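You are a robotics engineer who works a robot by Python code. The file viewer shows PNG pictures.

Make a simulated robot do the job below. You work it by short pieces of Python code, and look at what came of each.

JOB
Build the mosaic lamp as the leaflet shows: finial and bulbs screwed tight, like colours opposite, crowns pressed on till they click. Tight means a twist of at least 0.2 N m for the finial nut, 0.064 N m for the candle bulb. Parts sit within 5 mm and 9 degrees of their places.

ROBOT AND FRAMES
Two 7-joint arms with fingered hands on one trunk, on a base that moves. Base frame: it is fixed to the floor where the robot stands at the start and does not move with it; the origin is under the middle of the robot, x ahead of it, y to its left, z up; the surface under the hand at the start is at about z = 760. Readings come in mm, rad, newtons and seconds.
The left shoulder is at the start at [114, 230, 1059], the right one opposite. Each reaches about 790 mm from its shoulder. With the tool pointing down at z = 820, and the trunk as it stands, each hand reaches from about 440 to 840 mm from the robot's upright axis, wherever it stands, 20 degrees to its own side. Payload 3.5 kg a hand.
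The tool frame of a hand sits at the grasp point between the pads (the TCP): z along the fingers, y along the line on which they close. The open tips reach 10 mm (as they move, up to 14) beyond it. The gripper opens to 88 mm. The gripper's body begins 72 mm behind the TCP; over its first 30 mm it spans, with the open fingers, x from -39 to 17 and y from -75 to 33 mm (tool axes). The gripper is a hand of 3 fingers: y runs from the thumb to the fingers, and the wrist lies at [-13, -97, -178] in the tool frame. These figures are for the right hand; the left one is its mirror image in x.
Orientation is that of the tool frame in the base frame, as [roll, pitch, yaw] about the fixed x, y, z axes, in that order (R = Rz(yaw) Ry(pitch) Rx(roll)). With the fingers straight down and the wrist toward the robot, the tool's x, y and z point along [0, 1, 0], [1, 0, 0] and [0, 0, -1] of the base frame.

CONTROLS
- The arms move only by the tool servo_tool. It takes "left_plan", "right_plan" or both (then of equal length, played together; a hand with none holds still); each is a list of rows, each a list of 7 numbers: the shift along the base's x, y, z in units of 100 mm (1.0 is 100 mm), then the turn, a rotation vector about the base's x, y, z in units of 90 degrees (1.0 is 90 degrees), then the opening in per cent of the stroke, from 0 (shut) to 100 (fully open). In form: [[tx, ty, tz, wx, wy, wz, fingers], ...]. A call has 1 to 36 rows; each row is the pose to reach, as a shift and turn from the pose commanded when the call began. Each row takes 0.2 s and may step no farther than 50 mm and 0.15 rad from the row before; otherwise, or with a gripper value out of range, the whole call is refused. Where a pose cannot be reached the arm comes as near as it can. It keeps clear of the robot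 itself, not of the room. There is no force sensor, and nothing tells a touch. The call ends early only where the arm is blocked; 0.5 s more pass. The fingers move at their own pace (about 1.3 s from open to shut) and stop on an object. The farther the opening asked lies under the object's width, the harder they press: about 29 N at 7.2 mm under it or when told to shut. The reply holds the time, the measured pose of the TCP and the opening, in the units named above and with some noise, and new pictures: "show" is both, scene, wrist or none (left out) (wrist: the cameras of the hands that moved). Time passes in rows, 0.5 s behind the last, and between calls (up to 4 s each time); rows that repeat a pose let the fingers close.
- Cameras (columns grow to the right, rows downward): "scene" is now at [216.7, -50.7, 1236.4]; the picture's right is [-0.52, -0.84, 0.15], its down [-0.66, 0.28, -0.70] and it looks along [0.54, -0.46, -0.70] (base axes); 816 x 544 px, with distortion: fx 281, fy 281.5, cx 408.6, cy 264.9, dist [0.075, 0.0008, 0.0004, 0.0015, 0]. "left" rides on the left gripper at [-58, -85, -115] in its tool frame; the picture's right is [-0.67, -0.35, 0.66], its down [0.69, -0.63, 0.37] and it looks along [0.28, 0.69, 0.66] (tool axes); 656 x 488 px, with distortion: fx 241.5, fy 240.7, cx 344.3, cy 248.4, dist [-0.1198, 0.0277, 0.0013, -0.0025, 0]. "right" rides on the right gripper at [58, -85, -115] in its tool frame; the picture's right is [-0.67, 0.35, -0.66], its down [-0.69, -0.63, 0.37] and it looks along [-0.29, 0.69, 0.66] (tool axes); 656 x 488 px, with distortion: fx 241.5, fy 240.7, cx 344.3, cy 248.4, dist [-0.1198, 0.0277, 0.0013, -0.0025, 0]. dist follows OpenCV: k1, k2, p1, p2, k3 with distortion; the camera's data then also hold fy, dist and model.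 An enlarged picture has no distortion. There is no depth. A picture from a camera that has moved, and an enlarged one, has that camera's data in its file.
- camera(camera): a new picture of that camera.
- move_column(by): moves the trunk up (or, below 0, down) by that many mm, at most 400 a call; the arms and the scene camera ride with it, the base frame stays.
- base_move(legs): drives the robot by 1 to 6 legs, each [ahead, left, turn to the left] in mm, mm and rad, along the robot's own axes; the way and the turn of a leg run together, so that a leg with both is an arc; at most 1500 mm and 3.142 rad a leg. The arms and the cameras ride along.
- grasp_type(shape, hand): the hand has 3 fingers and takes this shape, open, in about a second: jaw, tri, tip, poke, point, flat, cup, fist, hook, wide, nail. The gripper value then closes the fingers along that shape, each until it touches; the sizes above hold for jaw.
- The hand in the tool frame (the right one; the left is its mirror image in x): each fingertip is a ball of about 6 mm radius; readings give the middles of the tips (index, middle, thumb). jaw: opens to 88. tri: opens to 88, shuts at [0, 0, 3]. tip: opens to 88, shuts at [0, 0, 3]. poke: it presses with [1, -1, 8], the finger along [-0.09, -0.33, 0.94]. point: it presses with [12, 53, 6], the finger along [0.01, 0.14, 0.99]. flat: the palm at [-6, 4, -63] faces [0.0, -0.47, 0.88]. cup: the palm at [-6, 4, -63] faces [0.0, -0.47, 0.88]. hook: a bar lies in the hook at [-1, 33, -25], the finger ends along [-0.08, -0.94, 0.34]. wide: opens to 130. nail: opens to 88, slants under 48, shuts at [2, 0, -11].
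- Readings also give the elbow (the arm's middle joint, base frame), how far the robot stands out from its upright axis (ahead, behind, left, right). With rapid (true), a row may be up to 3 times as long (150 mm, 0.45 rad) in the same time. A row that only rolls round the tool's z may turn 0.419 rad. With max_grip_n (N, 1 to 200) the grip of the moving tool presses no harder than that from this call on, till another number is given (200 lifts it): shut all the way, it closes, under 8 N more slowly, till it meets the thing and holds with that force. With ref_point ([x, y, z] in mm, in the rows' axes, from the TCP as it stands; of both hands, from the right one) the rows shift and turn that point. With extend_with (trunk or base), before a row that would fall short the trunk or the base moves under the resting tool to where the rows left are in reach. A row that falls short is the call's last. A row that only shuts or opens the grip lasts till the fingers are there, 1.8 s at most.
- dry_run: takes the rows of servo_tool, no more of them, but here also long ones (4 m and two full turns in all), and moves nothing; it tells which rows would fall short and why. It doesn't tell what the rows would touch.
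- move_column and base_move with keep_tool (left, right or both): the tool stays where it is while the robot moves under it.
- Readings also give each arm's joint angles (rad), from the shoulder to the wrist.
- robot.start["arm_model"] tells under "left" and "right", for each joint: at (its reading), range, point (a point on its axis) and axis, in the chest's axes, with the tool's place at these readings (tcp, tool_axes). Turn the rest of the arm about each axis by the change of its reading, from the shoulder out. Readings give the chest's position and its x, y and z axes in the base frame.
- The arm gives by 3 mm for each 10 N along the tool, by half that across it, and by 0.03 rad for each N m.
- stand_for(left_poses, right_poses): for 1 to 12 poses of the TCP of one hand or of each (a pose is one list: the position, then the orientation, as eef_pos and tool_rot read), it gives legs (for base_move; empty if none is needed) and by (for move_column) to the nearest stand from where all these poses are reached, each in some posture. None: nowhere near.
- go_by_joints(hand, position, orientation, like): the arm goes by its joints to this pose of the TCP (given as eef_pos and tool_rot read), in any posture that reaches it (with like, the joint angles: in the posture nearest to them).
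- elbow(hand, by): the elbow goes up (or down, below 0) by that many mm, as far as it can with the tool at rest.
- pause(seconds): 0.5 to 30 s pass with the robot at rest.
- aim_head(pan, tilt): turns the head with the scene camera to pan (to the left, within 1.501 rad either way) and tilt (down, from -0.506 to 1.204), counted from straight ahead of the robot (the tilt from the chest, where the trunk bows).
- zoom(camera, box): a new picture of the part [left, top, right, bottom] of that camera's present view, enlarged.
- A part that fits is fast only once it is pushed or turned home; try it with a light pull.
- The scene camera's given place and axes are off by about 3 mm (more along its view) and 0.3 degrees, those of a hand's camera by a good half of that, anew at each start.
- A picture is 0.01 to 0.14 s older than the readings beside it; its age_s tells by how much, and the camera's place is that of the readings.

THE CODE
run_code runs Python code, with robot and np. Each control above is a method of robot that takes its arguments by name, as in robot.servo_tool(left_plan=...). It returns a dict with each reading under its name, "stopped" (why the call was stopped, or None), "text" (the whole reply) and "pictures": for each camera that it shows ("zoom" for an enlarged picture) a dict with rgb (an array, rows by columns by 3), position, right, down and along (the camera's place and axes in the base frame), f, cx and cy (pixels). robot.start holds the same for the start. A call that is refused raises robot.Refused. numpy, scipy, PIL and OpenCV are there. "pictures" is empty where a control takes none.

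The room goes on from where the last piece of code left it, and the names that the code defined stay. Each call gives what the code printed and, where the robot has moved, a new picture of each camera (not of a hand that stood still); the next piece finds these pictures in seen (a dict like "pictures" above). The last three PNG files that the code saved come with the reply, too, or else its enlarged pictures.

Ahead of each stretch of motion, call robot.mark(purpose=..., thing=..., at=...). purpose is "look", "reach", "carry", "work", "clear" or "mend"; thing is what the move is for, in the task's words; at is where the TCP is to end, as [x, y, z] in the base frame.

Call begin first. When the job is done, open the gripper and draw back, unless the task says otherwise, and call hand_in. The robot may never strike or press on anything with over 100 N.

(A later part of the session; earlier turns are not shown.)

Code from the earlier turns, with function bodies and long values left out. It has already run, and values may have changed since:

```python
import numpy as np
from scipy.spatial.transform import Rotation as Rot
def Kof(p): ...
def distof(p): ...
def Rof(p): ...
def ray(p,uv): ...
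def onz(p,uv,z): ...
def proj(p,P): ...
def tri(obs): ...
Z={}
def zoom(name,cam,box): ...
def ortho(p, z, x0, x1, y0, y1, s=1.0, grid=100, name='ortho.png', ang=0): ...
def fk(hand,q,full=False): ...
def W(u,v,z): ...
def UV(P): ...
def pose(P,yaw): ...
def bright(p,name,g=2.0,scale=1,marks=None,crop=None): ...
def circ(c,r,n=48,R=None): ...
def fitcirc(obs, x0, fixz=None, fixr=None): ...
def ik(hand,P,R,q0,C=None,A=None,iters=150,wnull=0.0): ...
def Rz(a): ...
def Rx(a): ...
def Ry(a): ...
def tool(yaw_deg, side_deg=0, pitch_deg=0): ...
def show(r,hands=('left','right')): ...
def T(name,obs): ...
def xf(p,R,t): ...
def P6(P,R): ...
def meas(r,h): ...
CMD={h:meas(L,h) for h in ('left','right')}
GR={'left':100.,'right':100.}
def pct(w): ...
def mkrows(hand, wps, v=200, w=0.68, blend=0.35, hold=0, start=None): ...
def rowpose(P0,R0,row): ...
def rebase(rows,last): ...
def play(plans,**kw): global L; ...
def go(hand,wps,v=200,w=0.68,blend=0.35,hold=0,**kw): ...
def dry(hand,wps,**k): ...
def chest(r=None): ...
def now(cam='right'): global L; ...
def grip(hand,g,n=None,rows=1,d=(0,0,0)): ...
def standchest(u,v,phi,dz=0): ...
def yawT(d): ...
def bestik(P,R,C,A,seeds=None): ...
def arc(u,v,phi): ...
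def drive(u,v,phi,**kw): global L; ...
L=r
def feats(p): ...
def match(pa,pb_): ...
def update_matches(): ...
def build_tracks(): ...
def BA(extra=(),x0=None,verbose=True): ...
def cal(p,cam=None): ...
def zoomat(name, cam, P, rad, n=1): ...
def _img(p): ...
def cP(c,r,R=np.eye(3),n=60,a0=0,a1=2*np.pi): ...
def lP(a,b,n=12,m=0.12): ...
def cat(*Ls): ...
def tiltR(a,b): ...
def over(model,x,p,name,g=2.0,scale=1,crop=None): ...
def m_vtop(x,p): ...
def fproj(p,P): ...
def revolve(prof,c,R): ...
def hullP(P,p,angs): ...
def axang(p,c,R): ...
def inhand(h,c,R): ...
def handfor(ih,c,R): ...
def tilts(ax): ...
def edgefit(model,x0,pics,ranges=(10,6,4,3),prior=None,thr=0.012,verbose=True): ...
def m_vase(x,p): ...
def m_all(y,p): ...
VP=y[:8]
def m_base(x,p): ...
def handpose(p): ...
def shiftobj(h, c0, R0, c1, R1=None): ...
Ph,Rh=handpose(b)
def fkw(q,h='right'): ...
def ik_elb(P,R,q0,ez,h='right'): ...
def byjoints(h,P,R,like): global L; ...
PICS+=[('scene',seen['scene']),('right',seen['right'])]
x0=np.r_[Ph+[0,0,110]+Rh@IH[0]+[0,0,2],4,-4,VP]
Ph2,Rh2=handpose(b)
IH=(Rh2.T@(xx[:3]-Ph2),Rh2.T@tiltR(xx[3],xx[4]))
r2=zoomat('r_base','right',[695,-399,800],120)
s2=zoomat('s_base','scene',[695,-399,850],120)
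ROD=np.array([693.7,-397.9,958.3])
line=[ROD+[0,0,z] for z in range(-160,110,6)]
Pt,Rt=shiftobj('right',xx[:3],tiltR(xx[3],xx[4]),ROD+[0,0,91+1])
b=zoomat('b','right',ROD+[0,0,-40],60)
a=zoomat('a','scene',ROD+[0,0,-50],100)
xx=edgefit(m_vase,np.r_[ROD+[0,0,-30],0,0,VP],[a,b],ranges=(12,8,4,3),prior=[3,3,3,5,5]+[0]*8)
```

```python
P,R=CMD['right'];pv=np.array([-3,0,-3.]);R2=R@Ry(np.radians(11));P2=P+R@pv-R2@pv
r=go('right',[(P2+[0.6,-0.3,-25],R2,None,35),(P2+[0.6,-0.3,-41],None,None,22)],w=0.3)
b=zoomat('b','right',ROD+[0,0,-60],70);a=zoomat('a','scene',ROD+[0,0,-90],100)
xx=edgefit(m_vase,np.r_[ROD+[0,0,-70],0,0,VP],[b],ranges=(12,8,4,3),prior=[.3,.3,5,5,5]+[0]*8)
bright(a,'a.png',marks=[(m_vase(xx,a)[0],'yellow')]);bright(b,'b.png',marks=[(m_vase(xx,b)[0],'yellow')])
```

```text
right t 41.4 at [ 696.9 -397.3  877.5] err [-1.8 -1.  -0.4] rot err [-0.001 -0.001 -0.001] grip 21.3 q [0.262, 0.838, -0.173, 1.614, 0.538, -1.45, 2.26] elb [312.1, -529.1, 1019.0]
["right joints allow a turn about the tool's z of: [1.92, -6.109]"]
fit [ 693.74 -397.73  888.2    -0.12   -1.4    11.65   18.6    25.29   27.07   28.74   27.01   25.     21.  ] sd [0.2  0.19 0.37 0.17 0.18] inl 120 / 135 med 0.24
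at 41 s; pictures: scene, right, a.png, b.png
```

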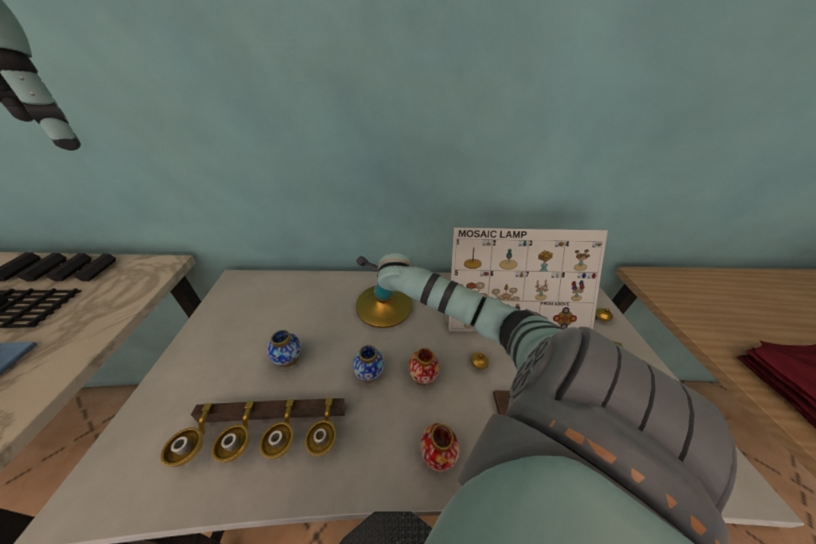

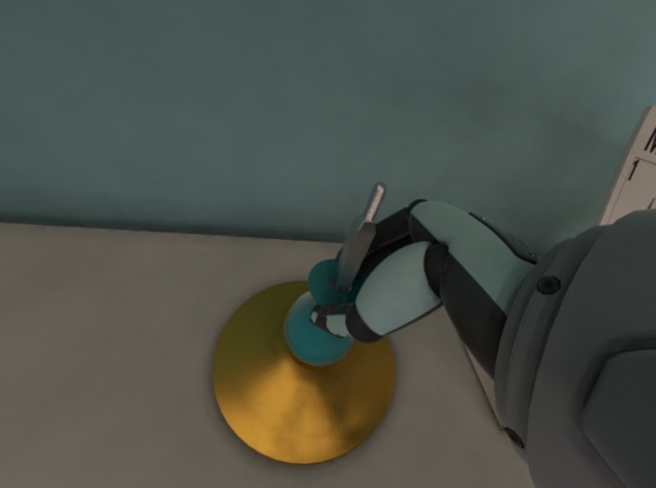

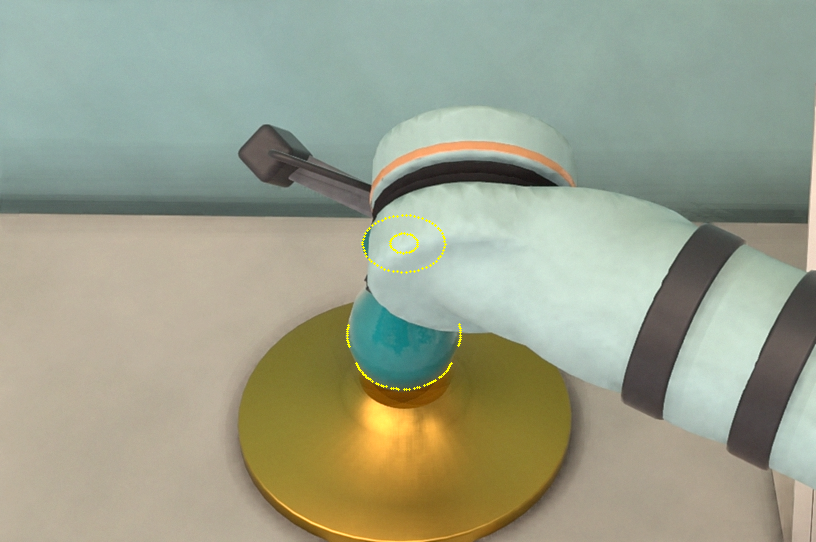

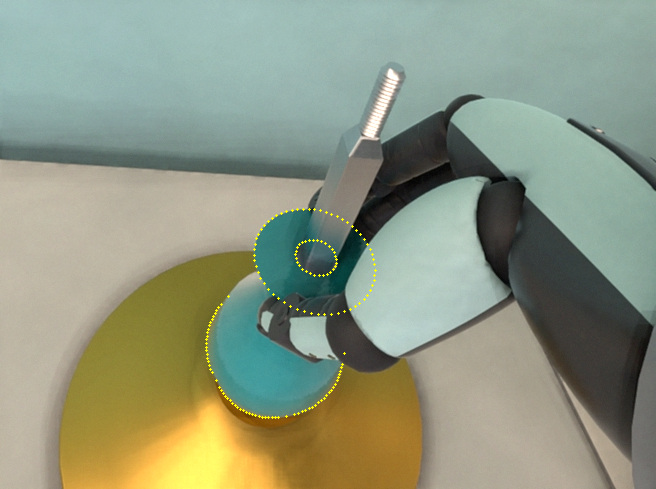

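```python
PICS+=[('right',seen['right'])]
rr=zoomat('r_rodc','right',ROD+[0,0,-28],32);bright(rr,'a.png',2)
def vis_box(c,R,hs,p,n=10,bottom=True):
    # visible edges of a box with centre of top face c; fixed count: choose by camera side
    o=R.T@(np.array(p['position'])-c);sx,sy=np.sign(o[0]),np.sign(o[1]);a_,b_,h=hs
    Lc=[((-a_,-b_,0),(a_,-b_,0)),((a_,-b_,0),(a_,b_,0)),((a_,b_,0),(-a_,b_,0)),((-a_,b_,0),(-a_,-b_,0))]
    for X,Y in ((sx,sy),(-sx,sy),(sx,-sy)): Lc.append(((X*a_,Y*b_,0),(X*a_,Y*b_,-h)))
    if bottom: Lc+=[((sx*a_,-b_,-h),(sx*a_,b_,-h)),((-a_,sy*b_,-h),(a_,sy*b_,-h))]
    return cat(*[lP(c+R@np.array(u),c+R@np.array(v),n) for u,v in Lc])
def sqP(c,R,hw,n=4):
    cs=[np.array(c)+R@np.array([X*hw,Y*hw,0]) for X,Y in ((-1,-1),(1,-1),(1,1),(-1,1))]
    return cat(*[lP(cs[i],cs[(i+1)%4],n,0.2) for i in range(4)])
def m_hub(x,p):
    # x: top centre, tilt x, tilt y, yaw, half side, height, hole offset, hole half, centre half
    R=tiltR(x[3],x[4])@Rz(np.radians(x[5]));c=np.array(x[:3])
    return cat(vis_box(c,R,(x[6],x[6],x[7]),p),sqP(c,R,x[10]),*[sqP(c+R@np.array([X,Y,0])*x[8],R,x[9]) for X,Y in ((1,0),(0,1),(-1,0),(0,-1))])
h1,h2=Z['s1_hub'],Z['r1_hub']
X0=T('hub',[(h1,(364,208)),(h2,(371,444))])
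cs=[onz(h1,uv,X0[2]) for uv in [(304,176),(391,175),(429,239),(336,241)]];print(np.round(cs,1))
d=cs[0]-cs[1];yw=np.degrees(np.arctan2(d[1],d[0]))
xh=edgefit(m_hub,[*X0,0,0,yw,np.linalg.norm(d)/2,26,18,4.7,4.7],[h1,h2],ranges=(10,6,4,3),prior=[9,9,9,0,0,9,5,9,3,1,1])
over(m_hub,xh,h1,'b.png',scale=2,crop=(250,140,480,310));over(m_hub,xh,h2,'c.png',scale=2,crop=(250,310,480,488))
```

```text
hub [ 302.7 -910.1  782.3] uv [ 625. -727.  782.] [0.8 0.8]
[[ 343.2 -906.7  782.3]
 [ 307.7 -950.   782.3]
 [ 262.1 -914.1  782.3]
 [ 298.3 -869.   782.3]]
fit [ 303.18 -909.73  782.31    0.      0.     51.99   29.07   30.46   19.72    5.17    4.79] sd [0.28 1.27 1.03 0.4  0.15 0.43 0.24 0.17 0.31] inl 215 / 298 med 0.36
at 41 s; pictures: a.png, b.png, c.png
```

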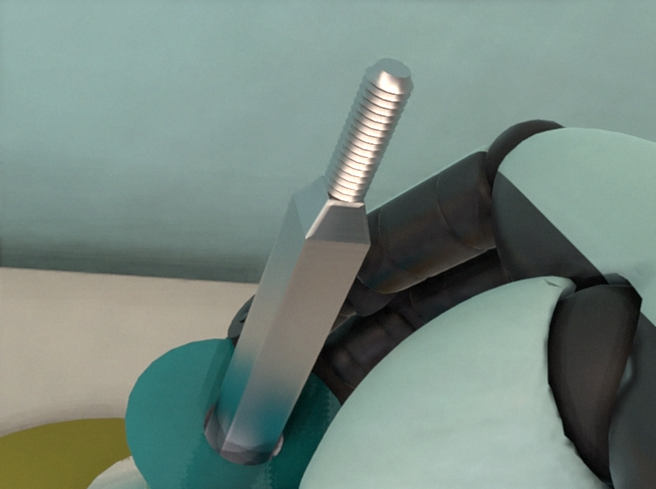

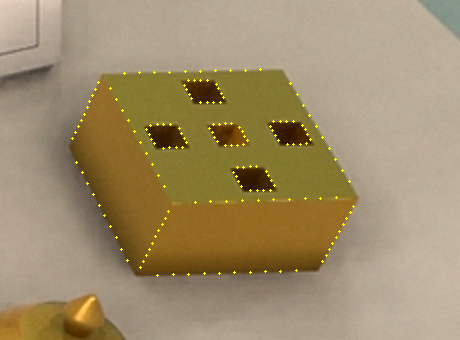

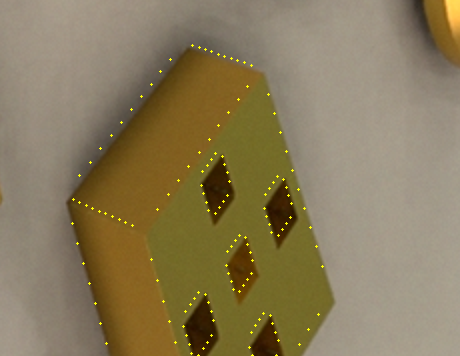

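```python
def m_rod(x,p):
    c=np.array([x[0],x[1],x[2]]);R=Rz(np.radians(x[3]));h=x[4]
    o=R.T@(np.array(p['position'])-c);sx,sy=np.sign(o[0]),np.sign(o[1])
    Lc=[((X*h,Y*h,0),(X*h,Y*h,-35)) for X,Y in ((sx,sy),(-sx,sy),(sx,-sy))]+[((sx*h,-h,0),(sx*h,h,0)),((-h,sy*h,0),(h,sy*h,0))]
    return cat(*[lP(c+R@np.array(u),c+R@np.array(v),12) for u,v in Lc])
for z in (934,935,936):
    Q=[onz(rr,uv,z) for uv in [(293,195),(306,238),(370,244)]]
    print(z,((Q[0]+Q[2])/2).round(1),[(np.linalg.norm(Q[i+1]-Q[i]).round(2),np.degrees(np.arctan2(*(Q[i+1]-Q[i])[1::-1])).round(1)) for i in (0,1)])
xr=edgefit(m_rod,[*ROD[:2],935,-27.5,4.4],[rr,Z['r_rodtop'],Z['l_rodtop']],ranges=(8,4,3),prior=[2,2,2,5,1])
xr=edgefit(m_rod,xr,[rr],ranges=(8,4,3),prior=[.5,.5,.5,5,1])
HUB=xh[:3].copy()
P,R=CMD['right'];zt=R[:,2]
Rhub=tool(52-90)
wp=[(P-zt*45,None,None,120),(P-zt*60+[0,0,75],None,None),(W(620,-330,1030),tool(-45,12),95),(HUB+[-10,5,110],Rhub,95)]
GR['right']=60
dry('right',wp+[(HUB+[0,0,-12],None,None)])
GR['right']=0
```

```text
934 [ 695.1 -399.1  934. ] [(np.float64(8.45), np.float64(157.6)), (np.float64(8.91), np.float64(-113.6))]
935 [ 694.3 -398.1  935. ] [(np.float64(8.33), np.float64(157.6)), (np.float64(8.78), np.float64(-113.6))]
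936 [ 693.4 -397.1  936. ] [(np.float64(8.21), np.float64(157.6)), (np.float64(8.66), np.float64(-113.6))]
fit [ 694.9  -398.71  935.75  -23.      4.51] sd [0.1  0.08 0.11 0.68 0.04] inl 85 / 130 med 0.32
fit [ 694.54 -398.28  934.99  -23.05    4.51] sd [0.26 0.31 0.3  0.84 0.05] inl 54 / 60 med 0.19
26 rows: every row is in reach
right fingertips at the last pose, as now bent (base frame): [[317.0, -914.0, 767.0], [309.0, -925.0, 768.0], [289.0, -899.0, 768.0]]
at 41 s; pictures: scene
```

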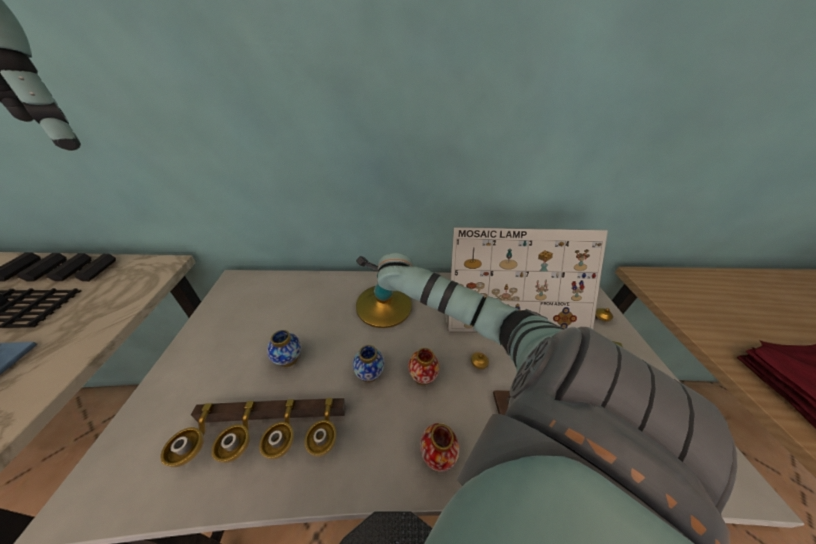

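```python
robot.mark(purpose='clear',thing='vase',at=[float(x) for x in P-zt*60+[0,0,75]])
r=grip('right',62)
r=go('right',wp[:2],v=170)
robot.mark(purpose='reach',thing='hub',at=[float(x) for x in HUB+[0,0,-12]])
r=go('right',wp[2:3]+[(HUB+[-10,5,85],Rhub,95)],v=220)
```

```text
right t 43.6 at [ 698.3 -396.4  877.6] err [-0.4 -0.1 -0.3] rot err [-0.001 -0.002 -0.   ] grip 53.6 q [0.264, 0.836, -0.175, 1.607, 0.536, -1.442, 2.258] elb [309.0, -528.8, 1025.3]
["right joints allow a turn about the tool's z of: [1.92, -6.109]"]
right t 45.6 at [ 674.5 -412.4 1003.9] err [ 0.7  0.1 -1.1] rot err [-0.001 -0.002 -0.   ] grip 53.6 q [0.251, 0.972, 0.042, 1.901, 0.901, -1.843, 2.307] elb [317.8, -558.3, 1058.9]
["right joints allow a turn about the tool's z of: [2.094, -6.283]"]
right t 49.8 at [ 294.6 -904.   867.5] err [1.4 0.7 0.2] rot err [ 0.001  0.003 -0.002] grip 82.6 q [-0.656, 0.649, 1.204, 1.182, 1.391, -1.14, -0.003] elb [52.0, -609.0, 1059.3]
["right joints allow a turn about the tool's z of: [2.269, -0.698]"]
at 50 s; pictures: scene, right
```

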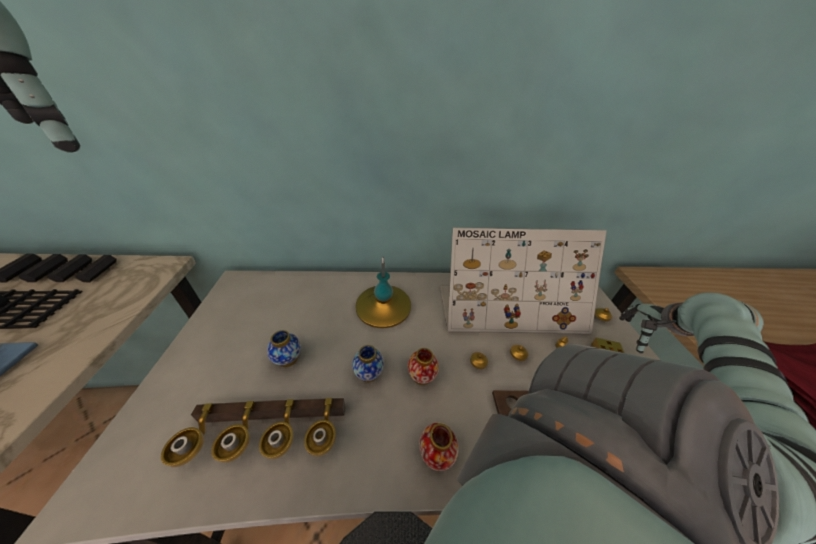

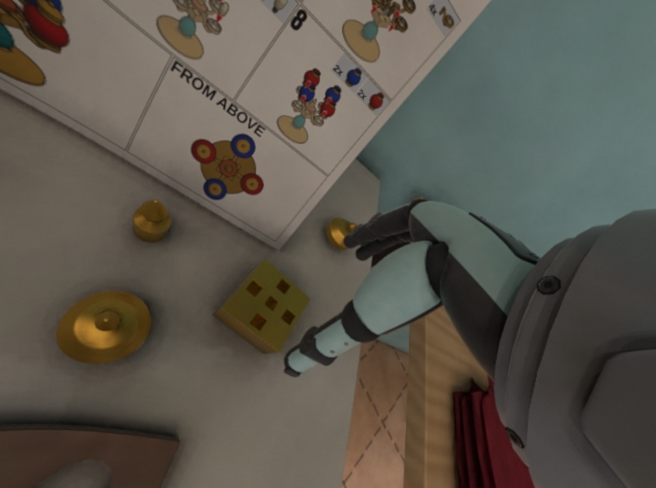

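```python
PICS+=[('scene',seen['scene']),('right',seen['right'])]
V4=dict(seen)
update_matches();CAL,PP=BA()
for k in Z: Z[k]=cal(Z[k])
h3=zoomat('r_hub3','right',HUB+[0,0,-10],50)
X0=T('hub',[(Z['s1_hub'],(364,208)),(cal(seen['right'],'right'),(271,303))])
xh=edgefit(m_hub,[*X0,*xh[3:]],[h3,Z['s1_hub']],ranges=(14,8,4,3),prior=[9,9,9,0,0,9,5,9,3,1,1])
over(m_hub,xh,h3,'a.png')
f3=zoomat('r_fin3','right',[372,-818,775],45);bright(f3,'b.png')
c3=zoomat('r_cr3','right',[291,-803,775],45);bright(c3,'c.png')
_=zoomat('r_cr4','right',[401,-1008,780],45)
_=zoomat('s_lamp4','scene',ROD+[0,0,-90],120)
```

```text
tracks 2471 median px 0.16276156453215732
scene [1.5  1.17 1.73] [2.45 0.14 5.19] sd [0.43 0.45 0.41] [0.7  0.65 0.62]
right [ 0.33  1.98 -2.  ] [-0.4  -1.26 -1.78] sd [0.37 0.43 0.36] [0.72 0.81 0.58]
left [-0.28 -0.06 -1.93] [-1.74  1.25 -0.03] sd [0.65 0.55 0.59] [0.94 0.97 0.87]
per-picture rms (sigmas) [0.2 0.7 1.3 0.5 0.4 0.7 0.7 0.2 0.7 0.2 1.2 0.2 0.7 0.2 1.1 0.5 0.2 0.4 0.9 0.2 0.7 0.1 0.5 0.  0.2 0.3]
hub [ 301.  -900.5  789. ] uv [ 620. -719.  789.] [0.6 0.6]
fit [ 301.36 -900.65  789.43    0.      0.     51.79   29.16   30.11   19.68    5.33    4.95] sd [0.07 0.15 0.27 0.12 0.07 0.36 0.08 0.05 0.1 ] inl 279 / 337 med 0.3
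at 50 s; pictures: a.png, b.png, c.png
```

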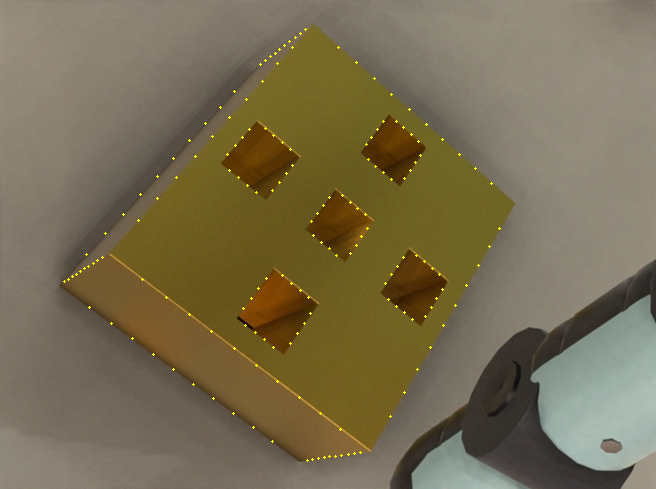

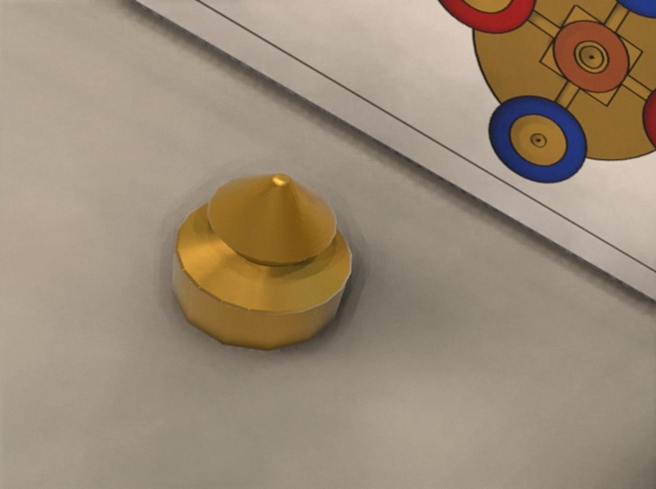

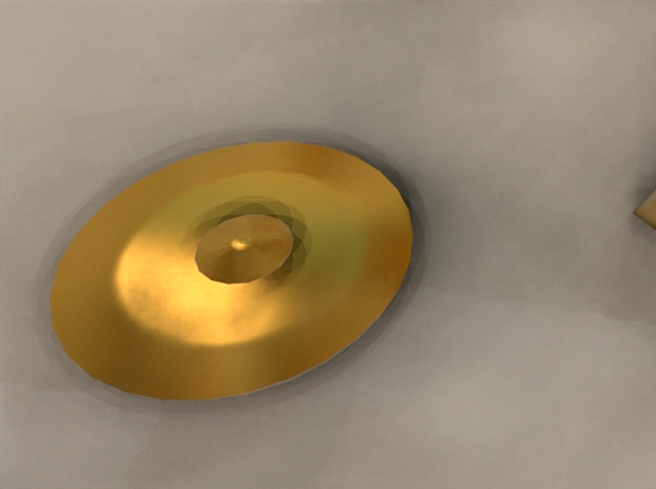

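```python
XH=xh.copy();HUB=xh[:3].copy()
def herr(h='right'):
    p=cal(robot.camera(camera=h)['pictures'][h],h);P,R=handpose(p)
    return P-CMD[h][0],R@CMD[h][1].T
e,eR=herr();print(e.round(1),Rot.from_matrix(eR).as_rotvec().round(4))
Rhub=tool(XH[5]-90)
G=HUB+Rhub@np.array([1.0,0.3,9])
r=go('right',[(G+[0,0,35]-e,eR.T@Rhub,95),(G-e,None,92,80)],v=150)
e,eR=herr();print(e.round(1),Rot.from_matrix(eR).as_rotvec().round(4),(CMD['right'][0]+e-G).round(1))
```

```text
[1.4 0.6 1. ] [0.0007 0.0045 0.0011]
right t 51.2 at [ 301.  -900.9  778.7] err [ 0.1 -0.2 -0.7] rot err [-0.001 -0.003  0.003] grip 78.8 q [-0.494, 0.641, 1.15, 0.906, 1.344, -0.932, -0.283] elb [91.4, -598.8, 1031.6]
["right joints allow a turn about the tool's z of: [1.92, -0.349]"]
[ 2.   1.  -0.3] [-0.0005  0.0009  0.005 ] [ 0.6  0.4 -1.4]
at 51 s; pictures: scene, right
```

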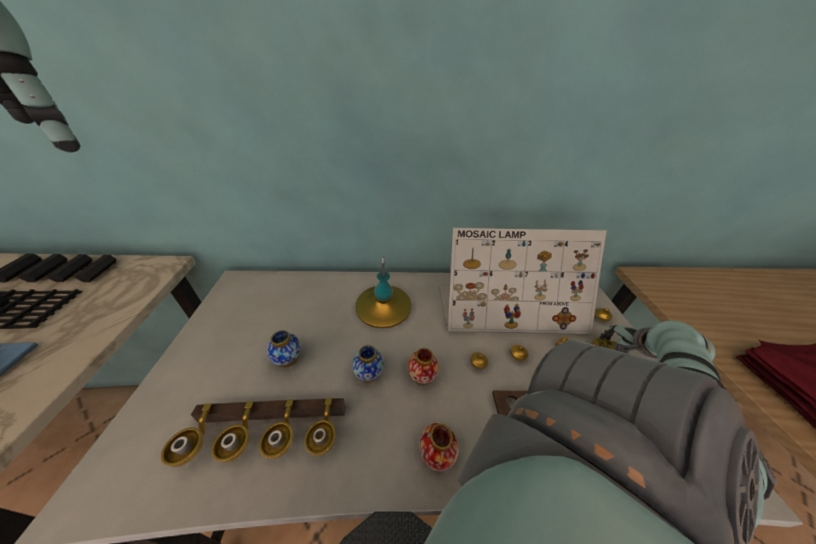

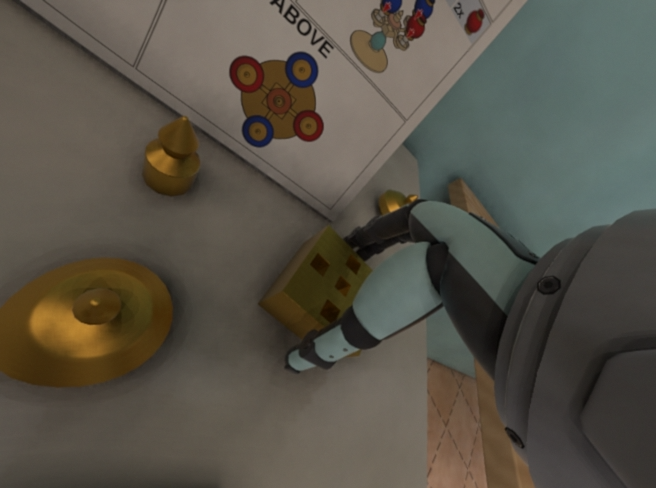

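```python
PICS+=[('right',seen['right'])]
f4=zoomat('r_fin4','right',[370,-810,780],35);bright(f4,'b.png')
c4=zoomat('r_cr3b','right',[290,-797,780],40);bright(c4,'c.png')
h4=zoomat('r_hub4','right',HUB+[0,0,-10],50)
xh=edgefit(m_hub,XH,[h4,Z['r_hub3'],Z['s1_hub']],ranges=(8,4,3),prior=[9,9,9,0,0,9,5,9,3,1,1]);XH=xh.copy()
r=grip('right',0,n=20);print(L['right_fingertips'])
h5=zoomat('r_hub5','right',HUB+[0,0,-10],50)
x5=edgefit(m_hub,XH,[h5],ranges=(12,8,4,3),prior=[3,3,3,3,3,5,0,0,0,0,0]);over(m_hub,x5,h5,'a.png')
```

```text
fit [ 301.59 -901.09  788.47    0.      0.     51.85   29.32   30.45   19.8     5.36    4.94] sd [0.07 0.13 0.21 0.11 0.06 0.33 0.07 0.05 0.1 ] inl 305 / 440 med 0.43
right t 52.9 at [ 301.  -900.8  778.6] err [ 0.1 -0.1 -0.8] rot err [-0.001 -0.003  0.003] grip 53.1 q [-0.494, 0.641, 1.15, 0.908, 1.344, -0.932, -0.281] elb [91.4, -598.8, 1031.6]
["right joints allow a turn about the tool's z of: [1.92, -0.349]"]
[[4.6, 30.6, 2.6], [-8.7, 31.1, 3.1], [0.0, -34.9, 3.8]]
fit [ 301.88 -900.08  788.8     0.13   -0.17   51.83   29.32   30.45   19.8     5.36    4.94] sd [0.09 0.16 0.21 0.25 0.24 0.14] inl 127 / 138 med 0.24
at 53 s; pictures: scene, right, b.png, c.png, a.png
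```

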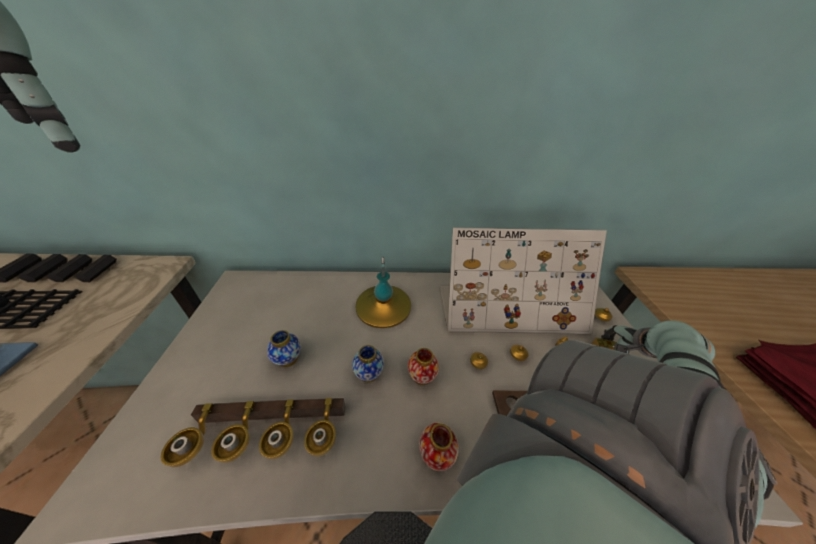

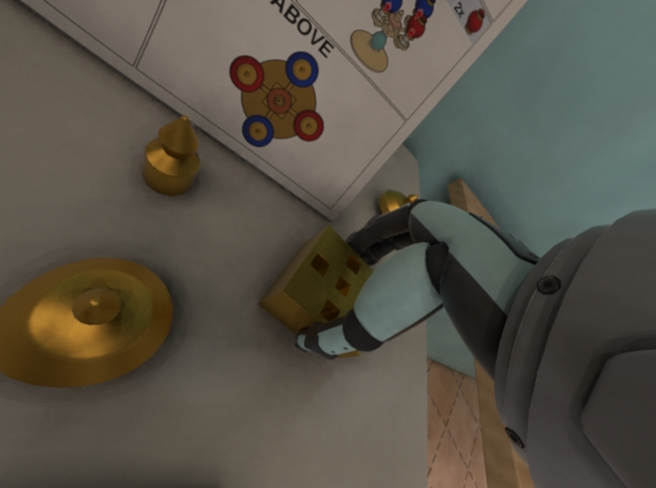

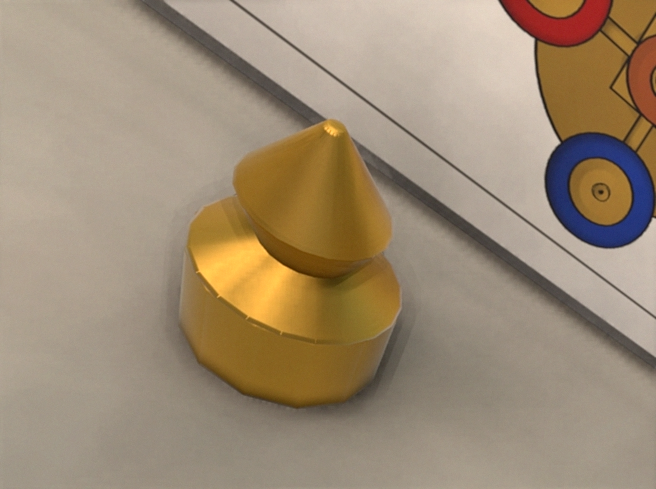

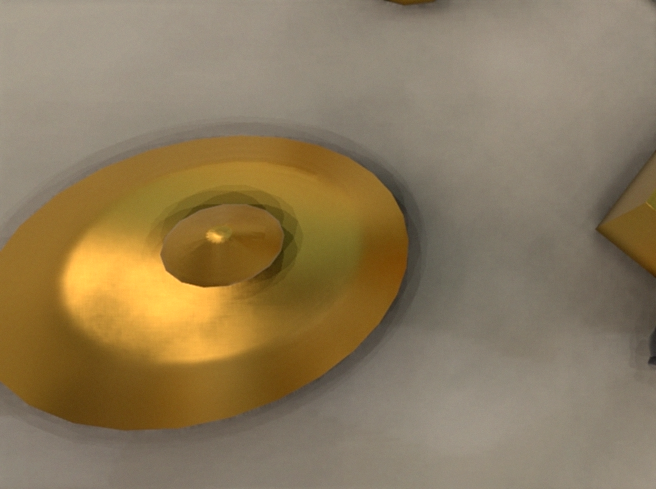

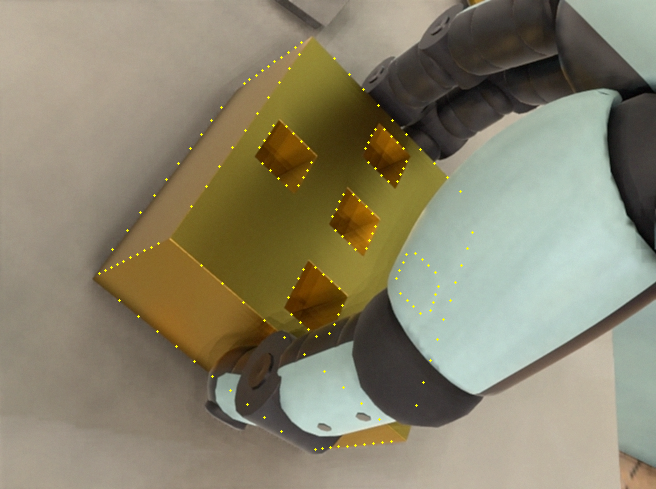

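```python
def objR(x): return tiltR(x[3],x[4])@Rz(np.radians(x[5]))
def inhand2(p,c,R):
    P,Rh=handpose(p);return Rh.T@(np.array(c)-P),Rh.T@R
IH=inhand2(h5,x5[:3],objR(x5));print(IH[0].round(1))
ROD=np.array([694.0,-398.0,958.3]);RY=-23.0
Pt,Rt=handfor(IH,ROD+[0,0,30+14],Rz(np.radians(RY+90)))
robot.mark(purpose='carry',thing='hub',at=[694,-398,909])
P=CMD['right'][0]
wp=[(P+[-5,5,70],None,None,130),(W(620,-380,1010),tool(-30),None),(Pt+[-25,8,22],Rt,None),(Pt,Rt,None,80)]
dry('right',wp+[(Pt-[0,0,85],None,None)])
r=go('right',wp,v=220)
b=zoomat('b','right',ROD+[0,0,10],70);a=zoomat('a','scene',ROD+[0,0,-10],100)
P,R=handpose(b);c=P+R@IH[0]
def xof(c,R):
    ax=R[:,2];t=tilts(ax);M=tiltR(*t).T@R;return [*c,*t,np.degrees(np.arctan2(M[1,0],M[0,0]))]
print(np.round(xof(c,R@IH[1]),2))
xx=edgefit(m_hub,np.r_[xof(c,R@IH[1]),XH[6:]],[b],ranges=(12,8,4,3),prior=[3,3,3,3,3,5,0,0,0,0,0])
line=[ROD+[0,0,z] for z in range(-70,50,4)]
bright(a,'a.png',marks=[(m_hub(xx,a)[0],'yellow'),(line,'red')]);bright(b,'b.png',marks=[(m_hub(xx,b)[0],'yellow'),(line,'red')])
```

```text
[-0.9 -0.5 -9.8]
26 rows: every row is in reach
right fingertips at the last pose, as now bent (base frame): [[725.0, -405.0, 904.0], [720.0, -418.0, 904.0], [663.0, -384.0, 904.0]]
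right t 58.1 at [ 695.4 -397.4  992.5] err [ 0.6 -0.   0. ] rot err [-0.002  0.001 -0.003] grip 50.6 q [0.534, 1.082, -0.206, 1.63, 1.175, -1.874, 1.655] elb [371.4, -535.1, 1108.2]
["right joints allow a turn about the tool's z of: [0.873, -2.269]"]
[ 694.15 -398.23 1002.03   -0.15    0.24   66.91]
fit [ 694.26 -396.76  999.77   -4.15    1.89   67.06   29.32   30.45   19.8     5.36    4.94] sd [0.15 0.18 0.27 0.33 0.33 0.18] inl 126 / 142 med 0.25
at 58 s; pictures: scene, right, a.png, b.png
```

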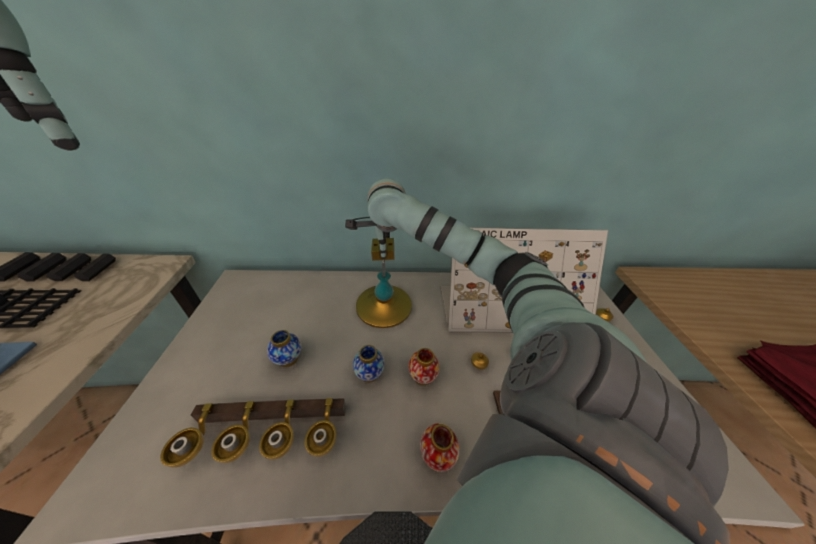

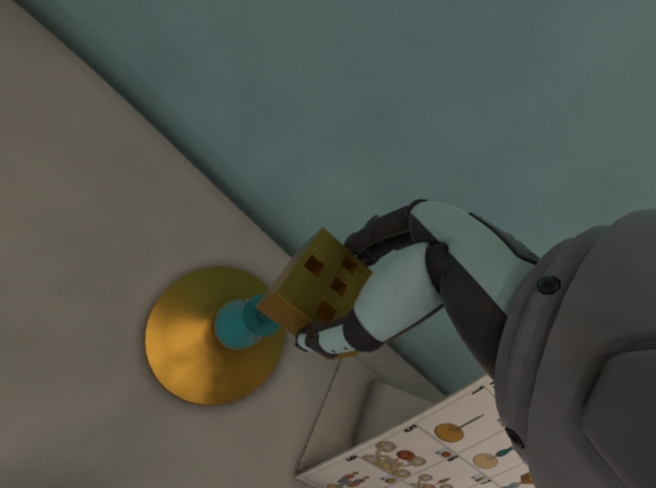

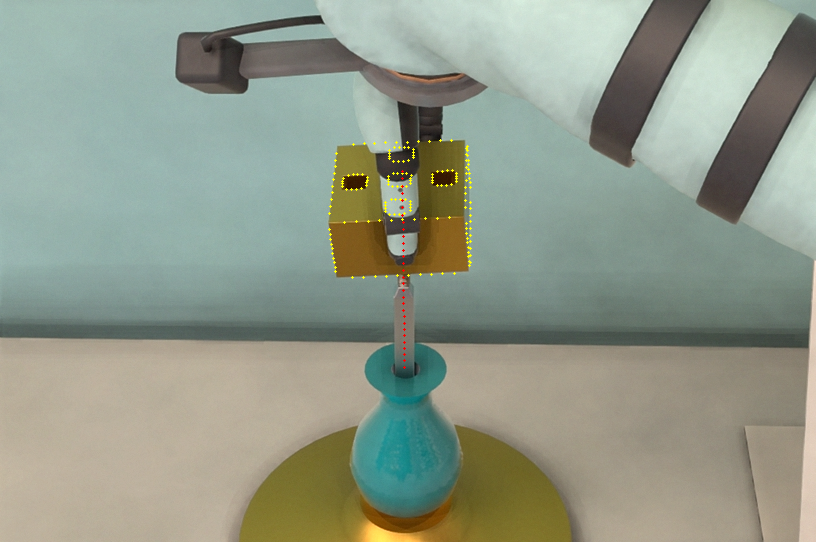

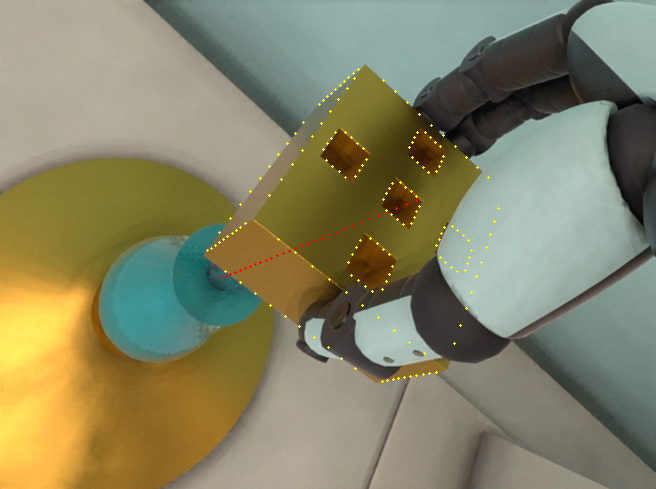

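```python
PICS+=[('right',seen['right'])]
xx=edgefit(m_hub,xx,[a,b],ranges=(6,4,3),prior=[3,3,3,3,3,5,0,0,0,0,0])
print(L['right_fingertips'])
Pt,Rt=shiftobj('right',xx[:3],objR(xx),ROD+[0,0,30.4+3],Rz(np.radians(67)))
r=go('right',[(Pt,Rt,None)],v=30,w=0.2)
b=zoomat('b','right',ROD+[0,0,10],60);a=zoomat('a','scene',ROD+[0,0,-10],100)
xx=edgefit(m_hub,np.r_[ROD+[0,0,33.4],0,0,67,XH[6:]],[a,b],ranges=(12,8,4,3),prior=[3,3,3,3,3,5,0,0,0,0,0])
print('bottom',(xx[:3]-30.4*objR(xx)[:,2]).round(1),L['right_fingertips'])
bright(a,'a.png',marks=[(m_hub(xx,a)[0],'yellow'),(line,'red')],scale=2,crop=(250,130,560,420));bright(b,'b.png',marks=[(m_hub(xx,b)[0],'yellow'),(line,'red')])
```

```text
fit [ 694.2  -396.6   999.97   -4.12    2.06   67.08   29.32   30.45   19.8     5.36    4.94] sd [0.13 0.13 0.19 0.29 0.3  0.17] inl 191 / 286 med 0.48
[[5.0, 30.2, 4.6], [-9.1, 30.0, 3.3], [0.0, -34.9, 3.8]]
right t 59.8 at [ 696.3 -398.7  983.1] err [ 1.5 -0.4 -1.1] rot err [ 0.001 -0.002  0.   ] grip 51.1 q [0.469, 1.082, -0.162, 1.644, 1.14, -1.756, 1.634] elb [361.7, -545.5, 1099.3]
["right joints allow a turn about the tool's z of: [1.047, -2.269]"]
fit [ 694.59 -398.11  992.47    0.01   -0.15   66.69   29.32   30.45   19.8     5.36    4.94] sd [0.14 0.13 0.22 0.28 0.27 0.16] inl 171 / 294 med 0.83
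bottom [ 694.7 -398.1  962.1] [[5.0, 30.2, 4.6], [-9.1, 30.0, 3.3], [1.6, -35.3, 2.5]]
at 60 s; pictures: scene, right, a.png, b.png
```

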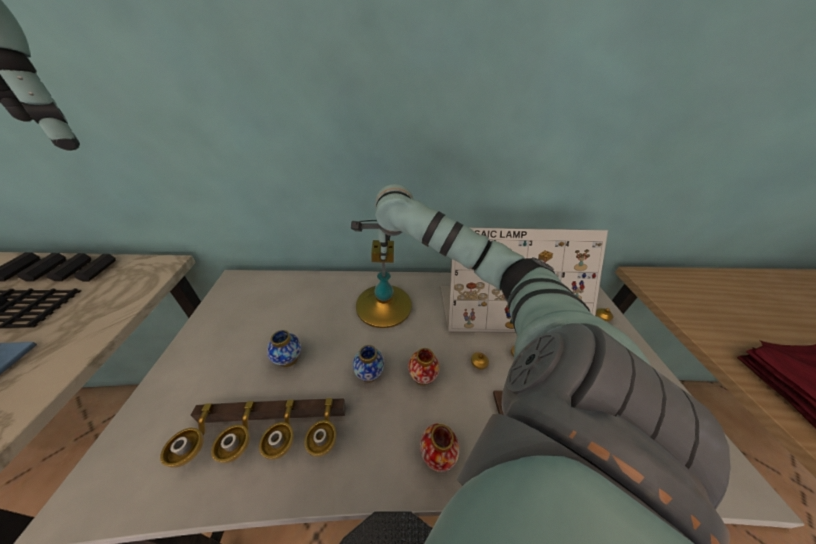

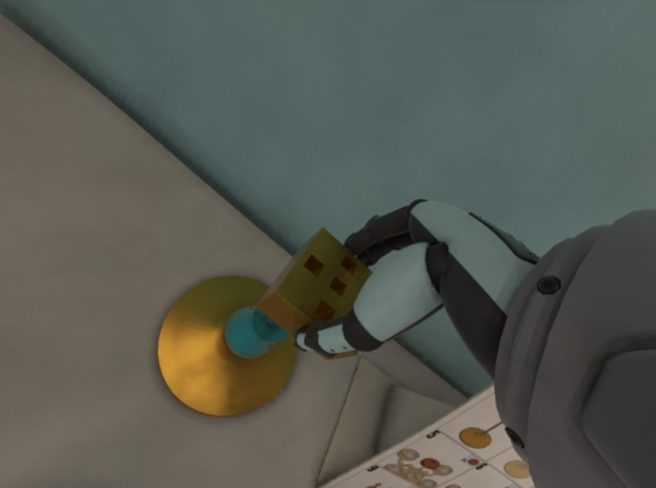

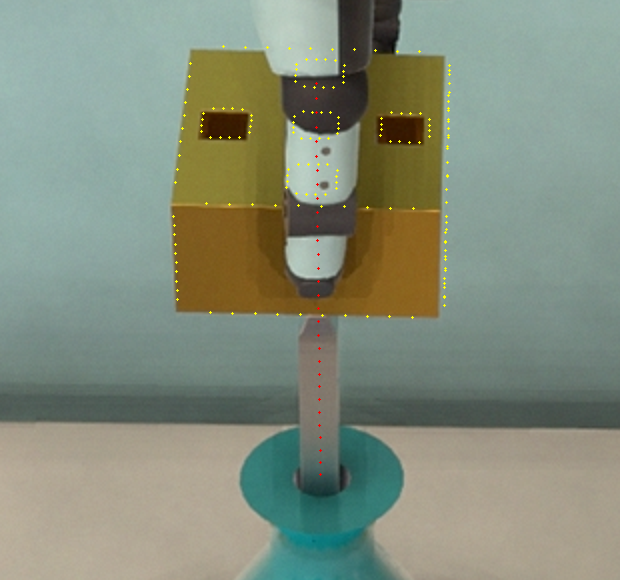

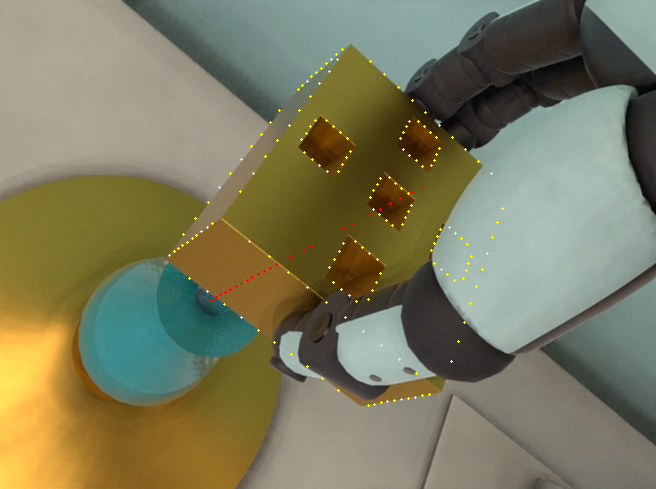

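```python
P=CMD['right'][0];d=np.array([-0.7,-0.2,0])
r=go('right',[(P+d-[0,0,4],None,None,20),(P+d-[0,0,38],None,None,25)])
b=zoomat('b','right',ROD+[0,0,-20],60);a=zoomat('a','scene',ROD+[0,0,-40],100)
XH[6:]=[29.05,30.1,19.6,5.3,4.9]
xx=edgefit(m_hub,np.r_[ROD+[0,0,-4],0,0,67,XH[6:]],[a,b],ranges=(12,8,4,3),prior=[3,3,3,3,3,5,0,0,0,0,0])
bright(b,'b.png',marks=[(m_hub(xx,b)[0],'yellow')])
```

```text
right t 62.2 at [ 695.3 -399.1  946.8] err [ 1.2 -0.6  0.6] rot err [ 0.    -0.003 -0.002] grip 48.7 q [0.426, 1.042, -0.188, 1.618, 1.042, -1.658, 1.609] elb [354.3, -542.3, 1084.2]
["right joints allow a turn about the tool's z of: [1.745, -2.094]"]
fit [ 698.43 -399.69  953.19   -0.89   -2.4    66.49   29.05   30.1    19.6     5.3     4.9 ] sd [0.2  0.15 0.28 0.37 0.37 0.23] inl 176 / 256 med 0.37
at 62 s; pictures: scene, right, b.png
```

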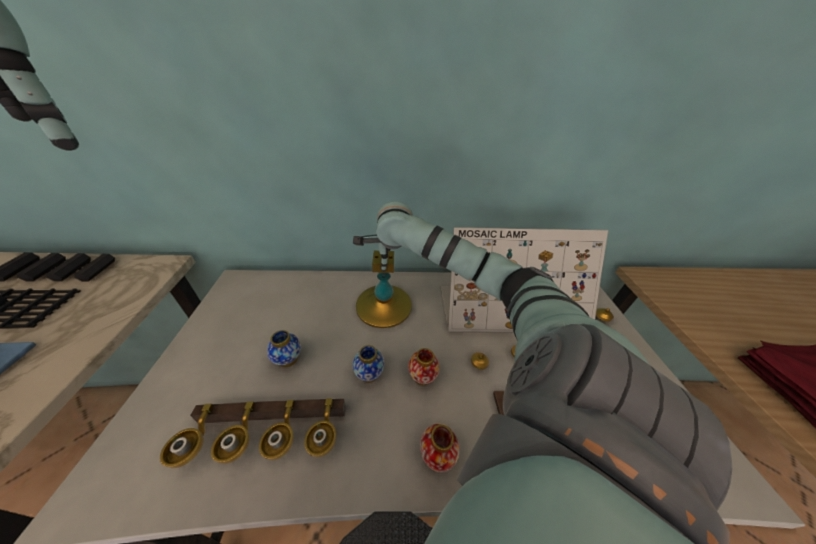

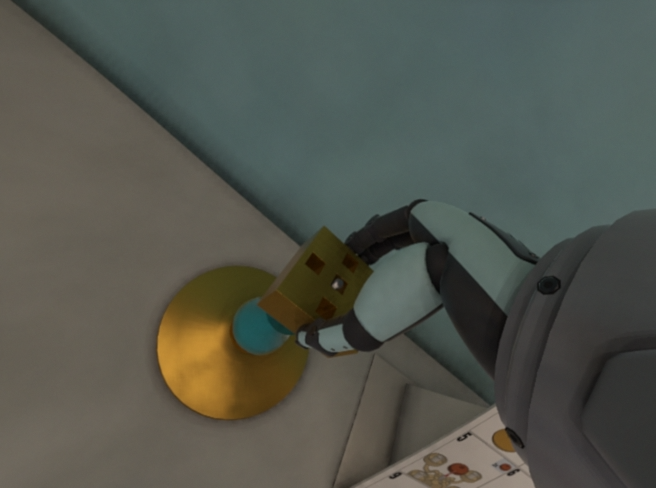

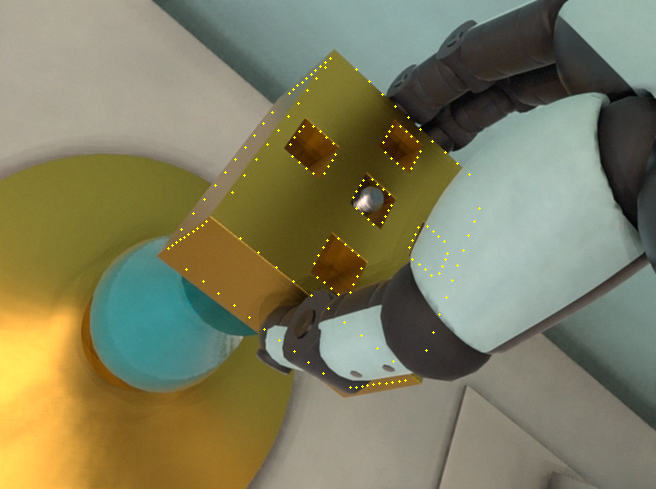

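```python
b=zoomat('b','right',ROD+[0,0,-20],55);a=zoomat('a','scene',ROD+[0,0,-80],130)
for z in (955,957,959):
    X=onz(b,proj(b,xx[:3])[0],z)
    x2=edgefit(m_hub,np.r_[X,0,0,67,XH[6:]],[b],ranges=(12,8,4,3),prior=[3,3,3,3,3,5,0,0,0,0,0])
r2=zoomat('r_base','right',[695,-399,780],110)
for pics in ([r2],[a]):
    xb=edgefit(m_base,[693.5,-397.7,769.5,87,797,23.8],pics,ranges=(6,4,3),prior=[5,5,0,2,0,2])
bright(a,'a.png',marks=[(m_hub(x2,a)[0],'yellow'),(line,'red')],scale=2,crop=(250,60,560,420));bright(b,'b.png',marks=[(m_hub(x2,b)[0],'yellow'),([ROD],'red')]);print(L['right_fingertips'])
```

```text
fit [ 696.56 -397.15  956.82   -0.11   -0.59   66.67   29.05   30.1    19.6     5.3     4.9 ] sd [0.13 0.14 0.23 0.27 0.28 0.15] inl 121 / 141 med 0.26
fit [ 696.53 -397.13  956.86   -0.13   -0.61   66.67   29.05   30.1    19.6     5.3     4.9 ] sd [0.13 0.14 0.23 0.27 0.28 0.15] inl 122 / 141 med 0.26
fit [ 696.51 -397.11  956.9    -0.14   -0.61   66.68   29.05   30.1    19.6     5.3     4.9 ] sd [0.13 0.14 0.23 0.27 0.28 0.15] inl 122 / 141 med 0.25
fit [ 697.19 -396.94  769.5    87.09  797.     24.23] sd [0.15 0.16 0.13 0.23] inl 86 / 107 med 0.39
fit [ 693.52 -397.56  769.5    87.38  797.     23.78] sd [0.23 0.17 0.16 0.25] inl 95 / 109 med 0.26
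[[5.3, 30.7, 3.0], [-8.6, 32.3, 2.8], [0.2, -33.9, 2.9]]
at 62 s; pictures: a.png, b.png
```

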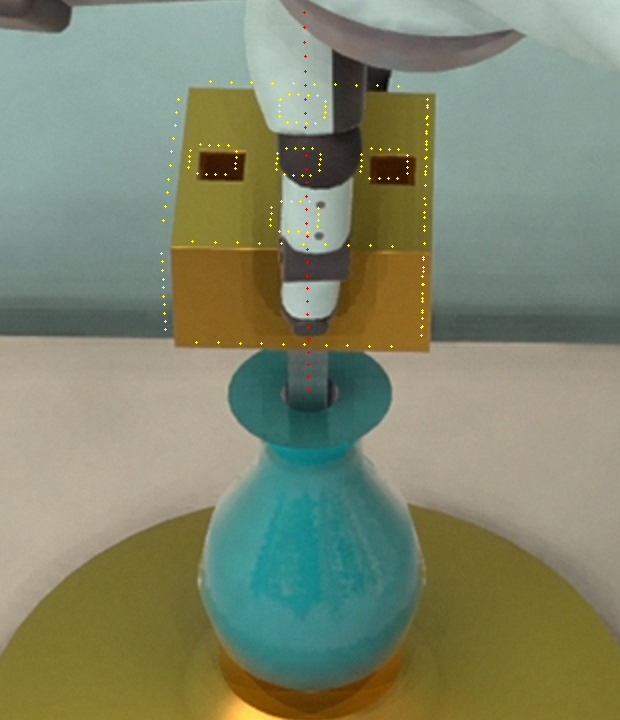

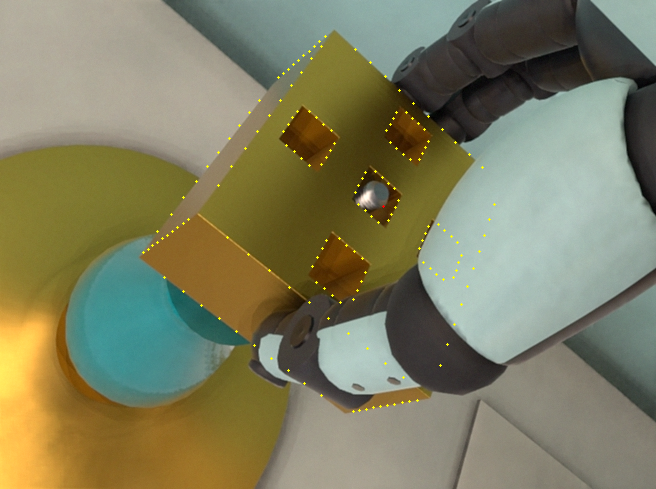

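```python
P=CMD['right'][0]
r=go('right',[(P-[0,0,30],None,None,30),(P-[0,0,39],None,None,15)])
b=zoomat('b','right',ROD+[0,0,-45],55);a=zoomat('a','scene',ROD+[0,0,-80],130)
x2=edgefit(m_hub,np.r_[ROD+[1,0,-40],0,0,67,XH[6:]],[b],ranges=(16,12,8,4,3),prior=[3,3,3,3,3,5,0,0,0,0,0])
x3=edgefit(m_hub,np.r_[ROD+[0,0,-40],0,0,67,XH[6:]],[a],ranges=(8,4,3),prior=[.3,.3,3,3,3,5,0,0,0,0,0])
r2=zoomat('r_base','right',[695,-399,780],110)
for pics in ([r2],[a]):
    xb=edgefit(m_base,[693.5,-397.7,769.5,87,797,23.8],pics,ranges=(6,4,3),prior=[5,5,0,2,0,2])
bright(a,'a.png',marks=[(m_hub(x3,a)[0],'yellow')],scale=2,crop=(250,60,560,420));bright(b,'b.png',marks=[(m_hub(x2,b)[0],'yellow'),([ROD],'red')])
```

```text
right t 64.5 at [ 694.6 -399.9  907.3] err [ 0.5 -1.4  0.1] rot err [ 0.005 -0.001  0.001] grip 50.5 q [0.398, 0.995, -0.223, 1.564, 0.946, -1.55, 1.58] elb [345.7, -537.3, 1069.3]
["right joints allow a turn about the tool's z of: [1.745, -2.094]"]
fit [ 695.76 -398.02  916.14    0.     -0.17   66.46   29.05   30.1    19.6     5.3     4.9 ] sd [0.14 0.14 0.25 0.29 0.29 0.16] inl 113 / 135 med 0.25
fit [ 694.04 -397.99  917.17    0.47    0.02   67.03   29.05   30.1    19.6     5.3     4.9 ] sd [0.28 0.16 0.35 0.53 0.72 0.33] inl 112 / 143 med 0.48
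fit [ 696.13 -397.12  769.5    86.67  797.     24.16] sd [0.16 0.17 0.15 0.24] inl 85 / 101 med 0.38
fit [ 693.56 -397.48  769.5    87.32  797.     23.75] sd [0.22 0.17 0.15 0.24] inl 97 / 109 med 0.24
at 64 s; pictures: scene, right, a.png, b.png
```

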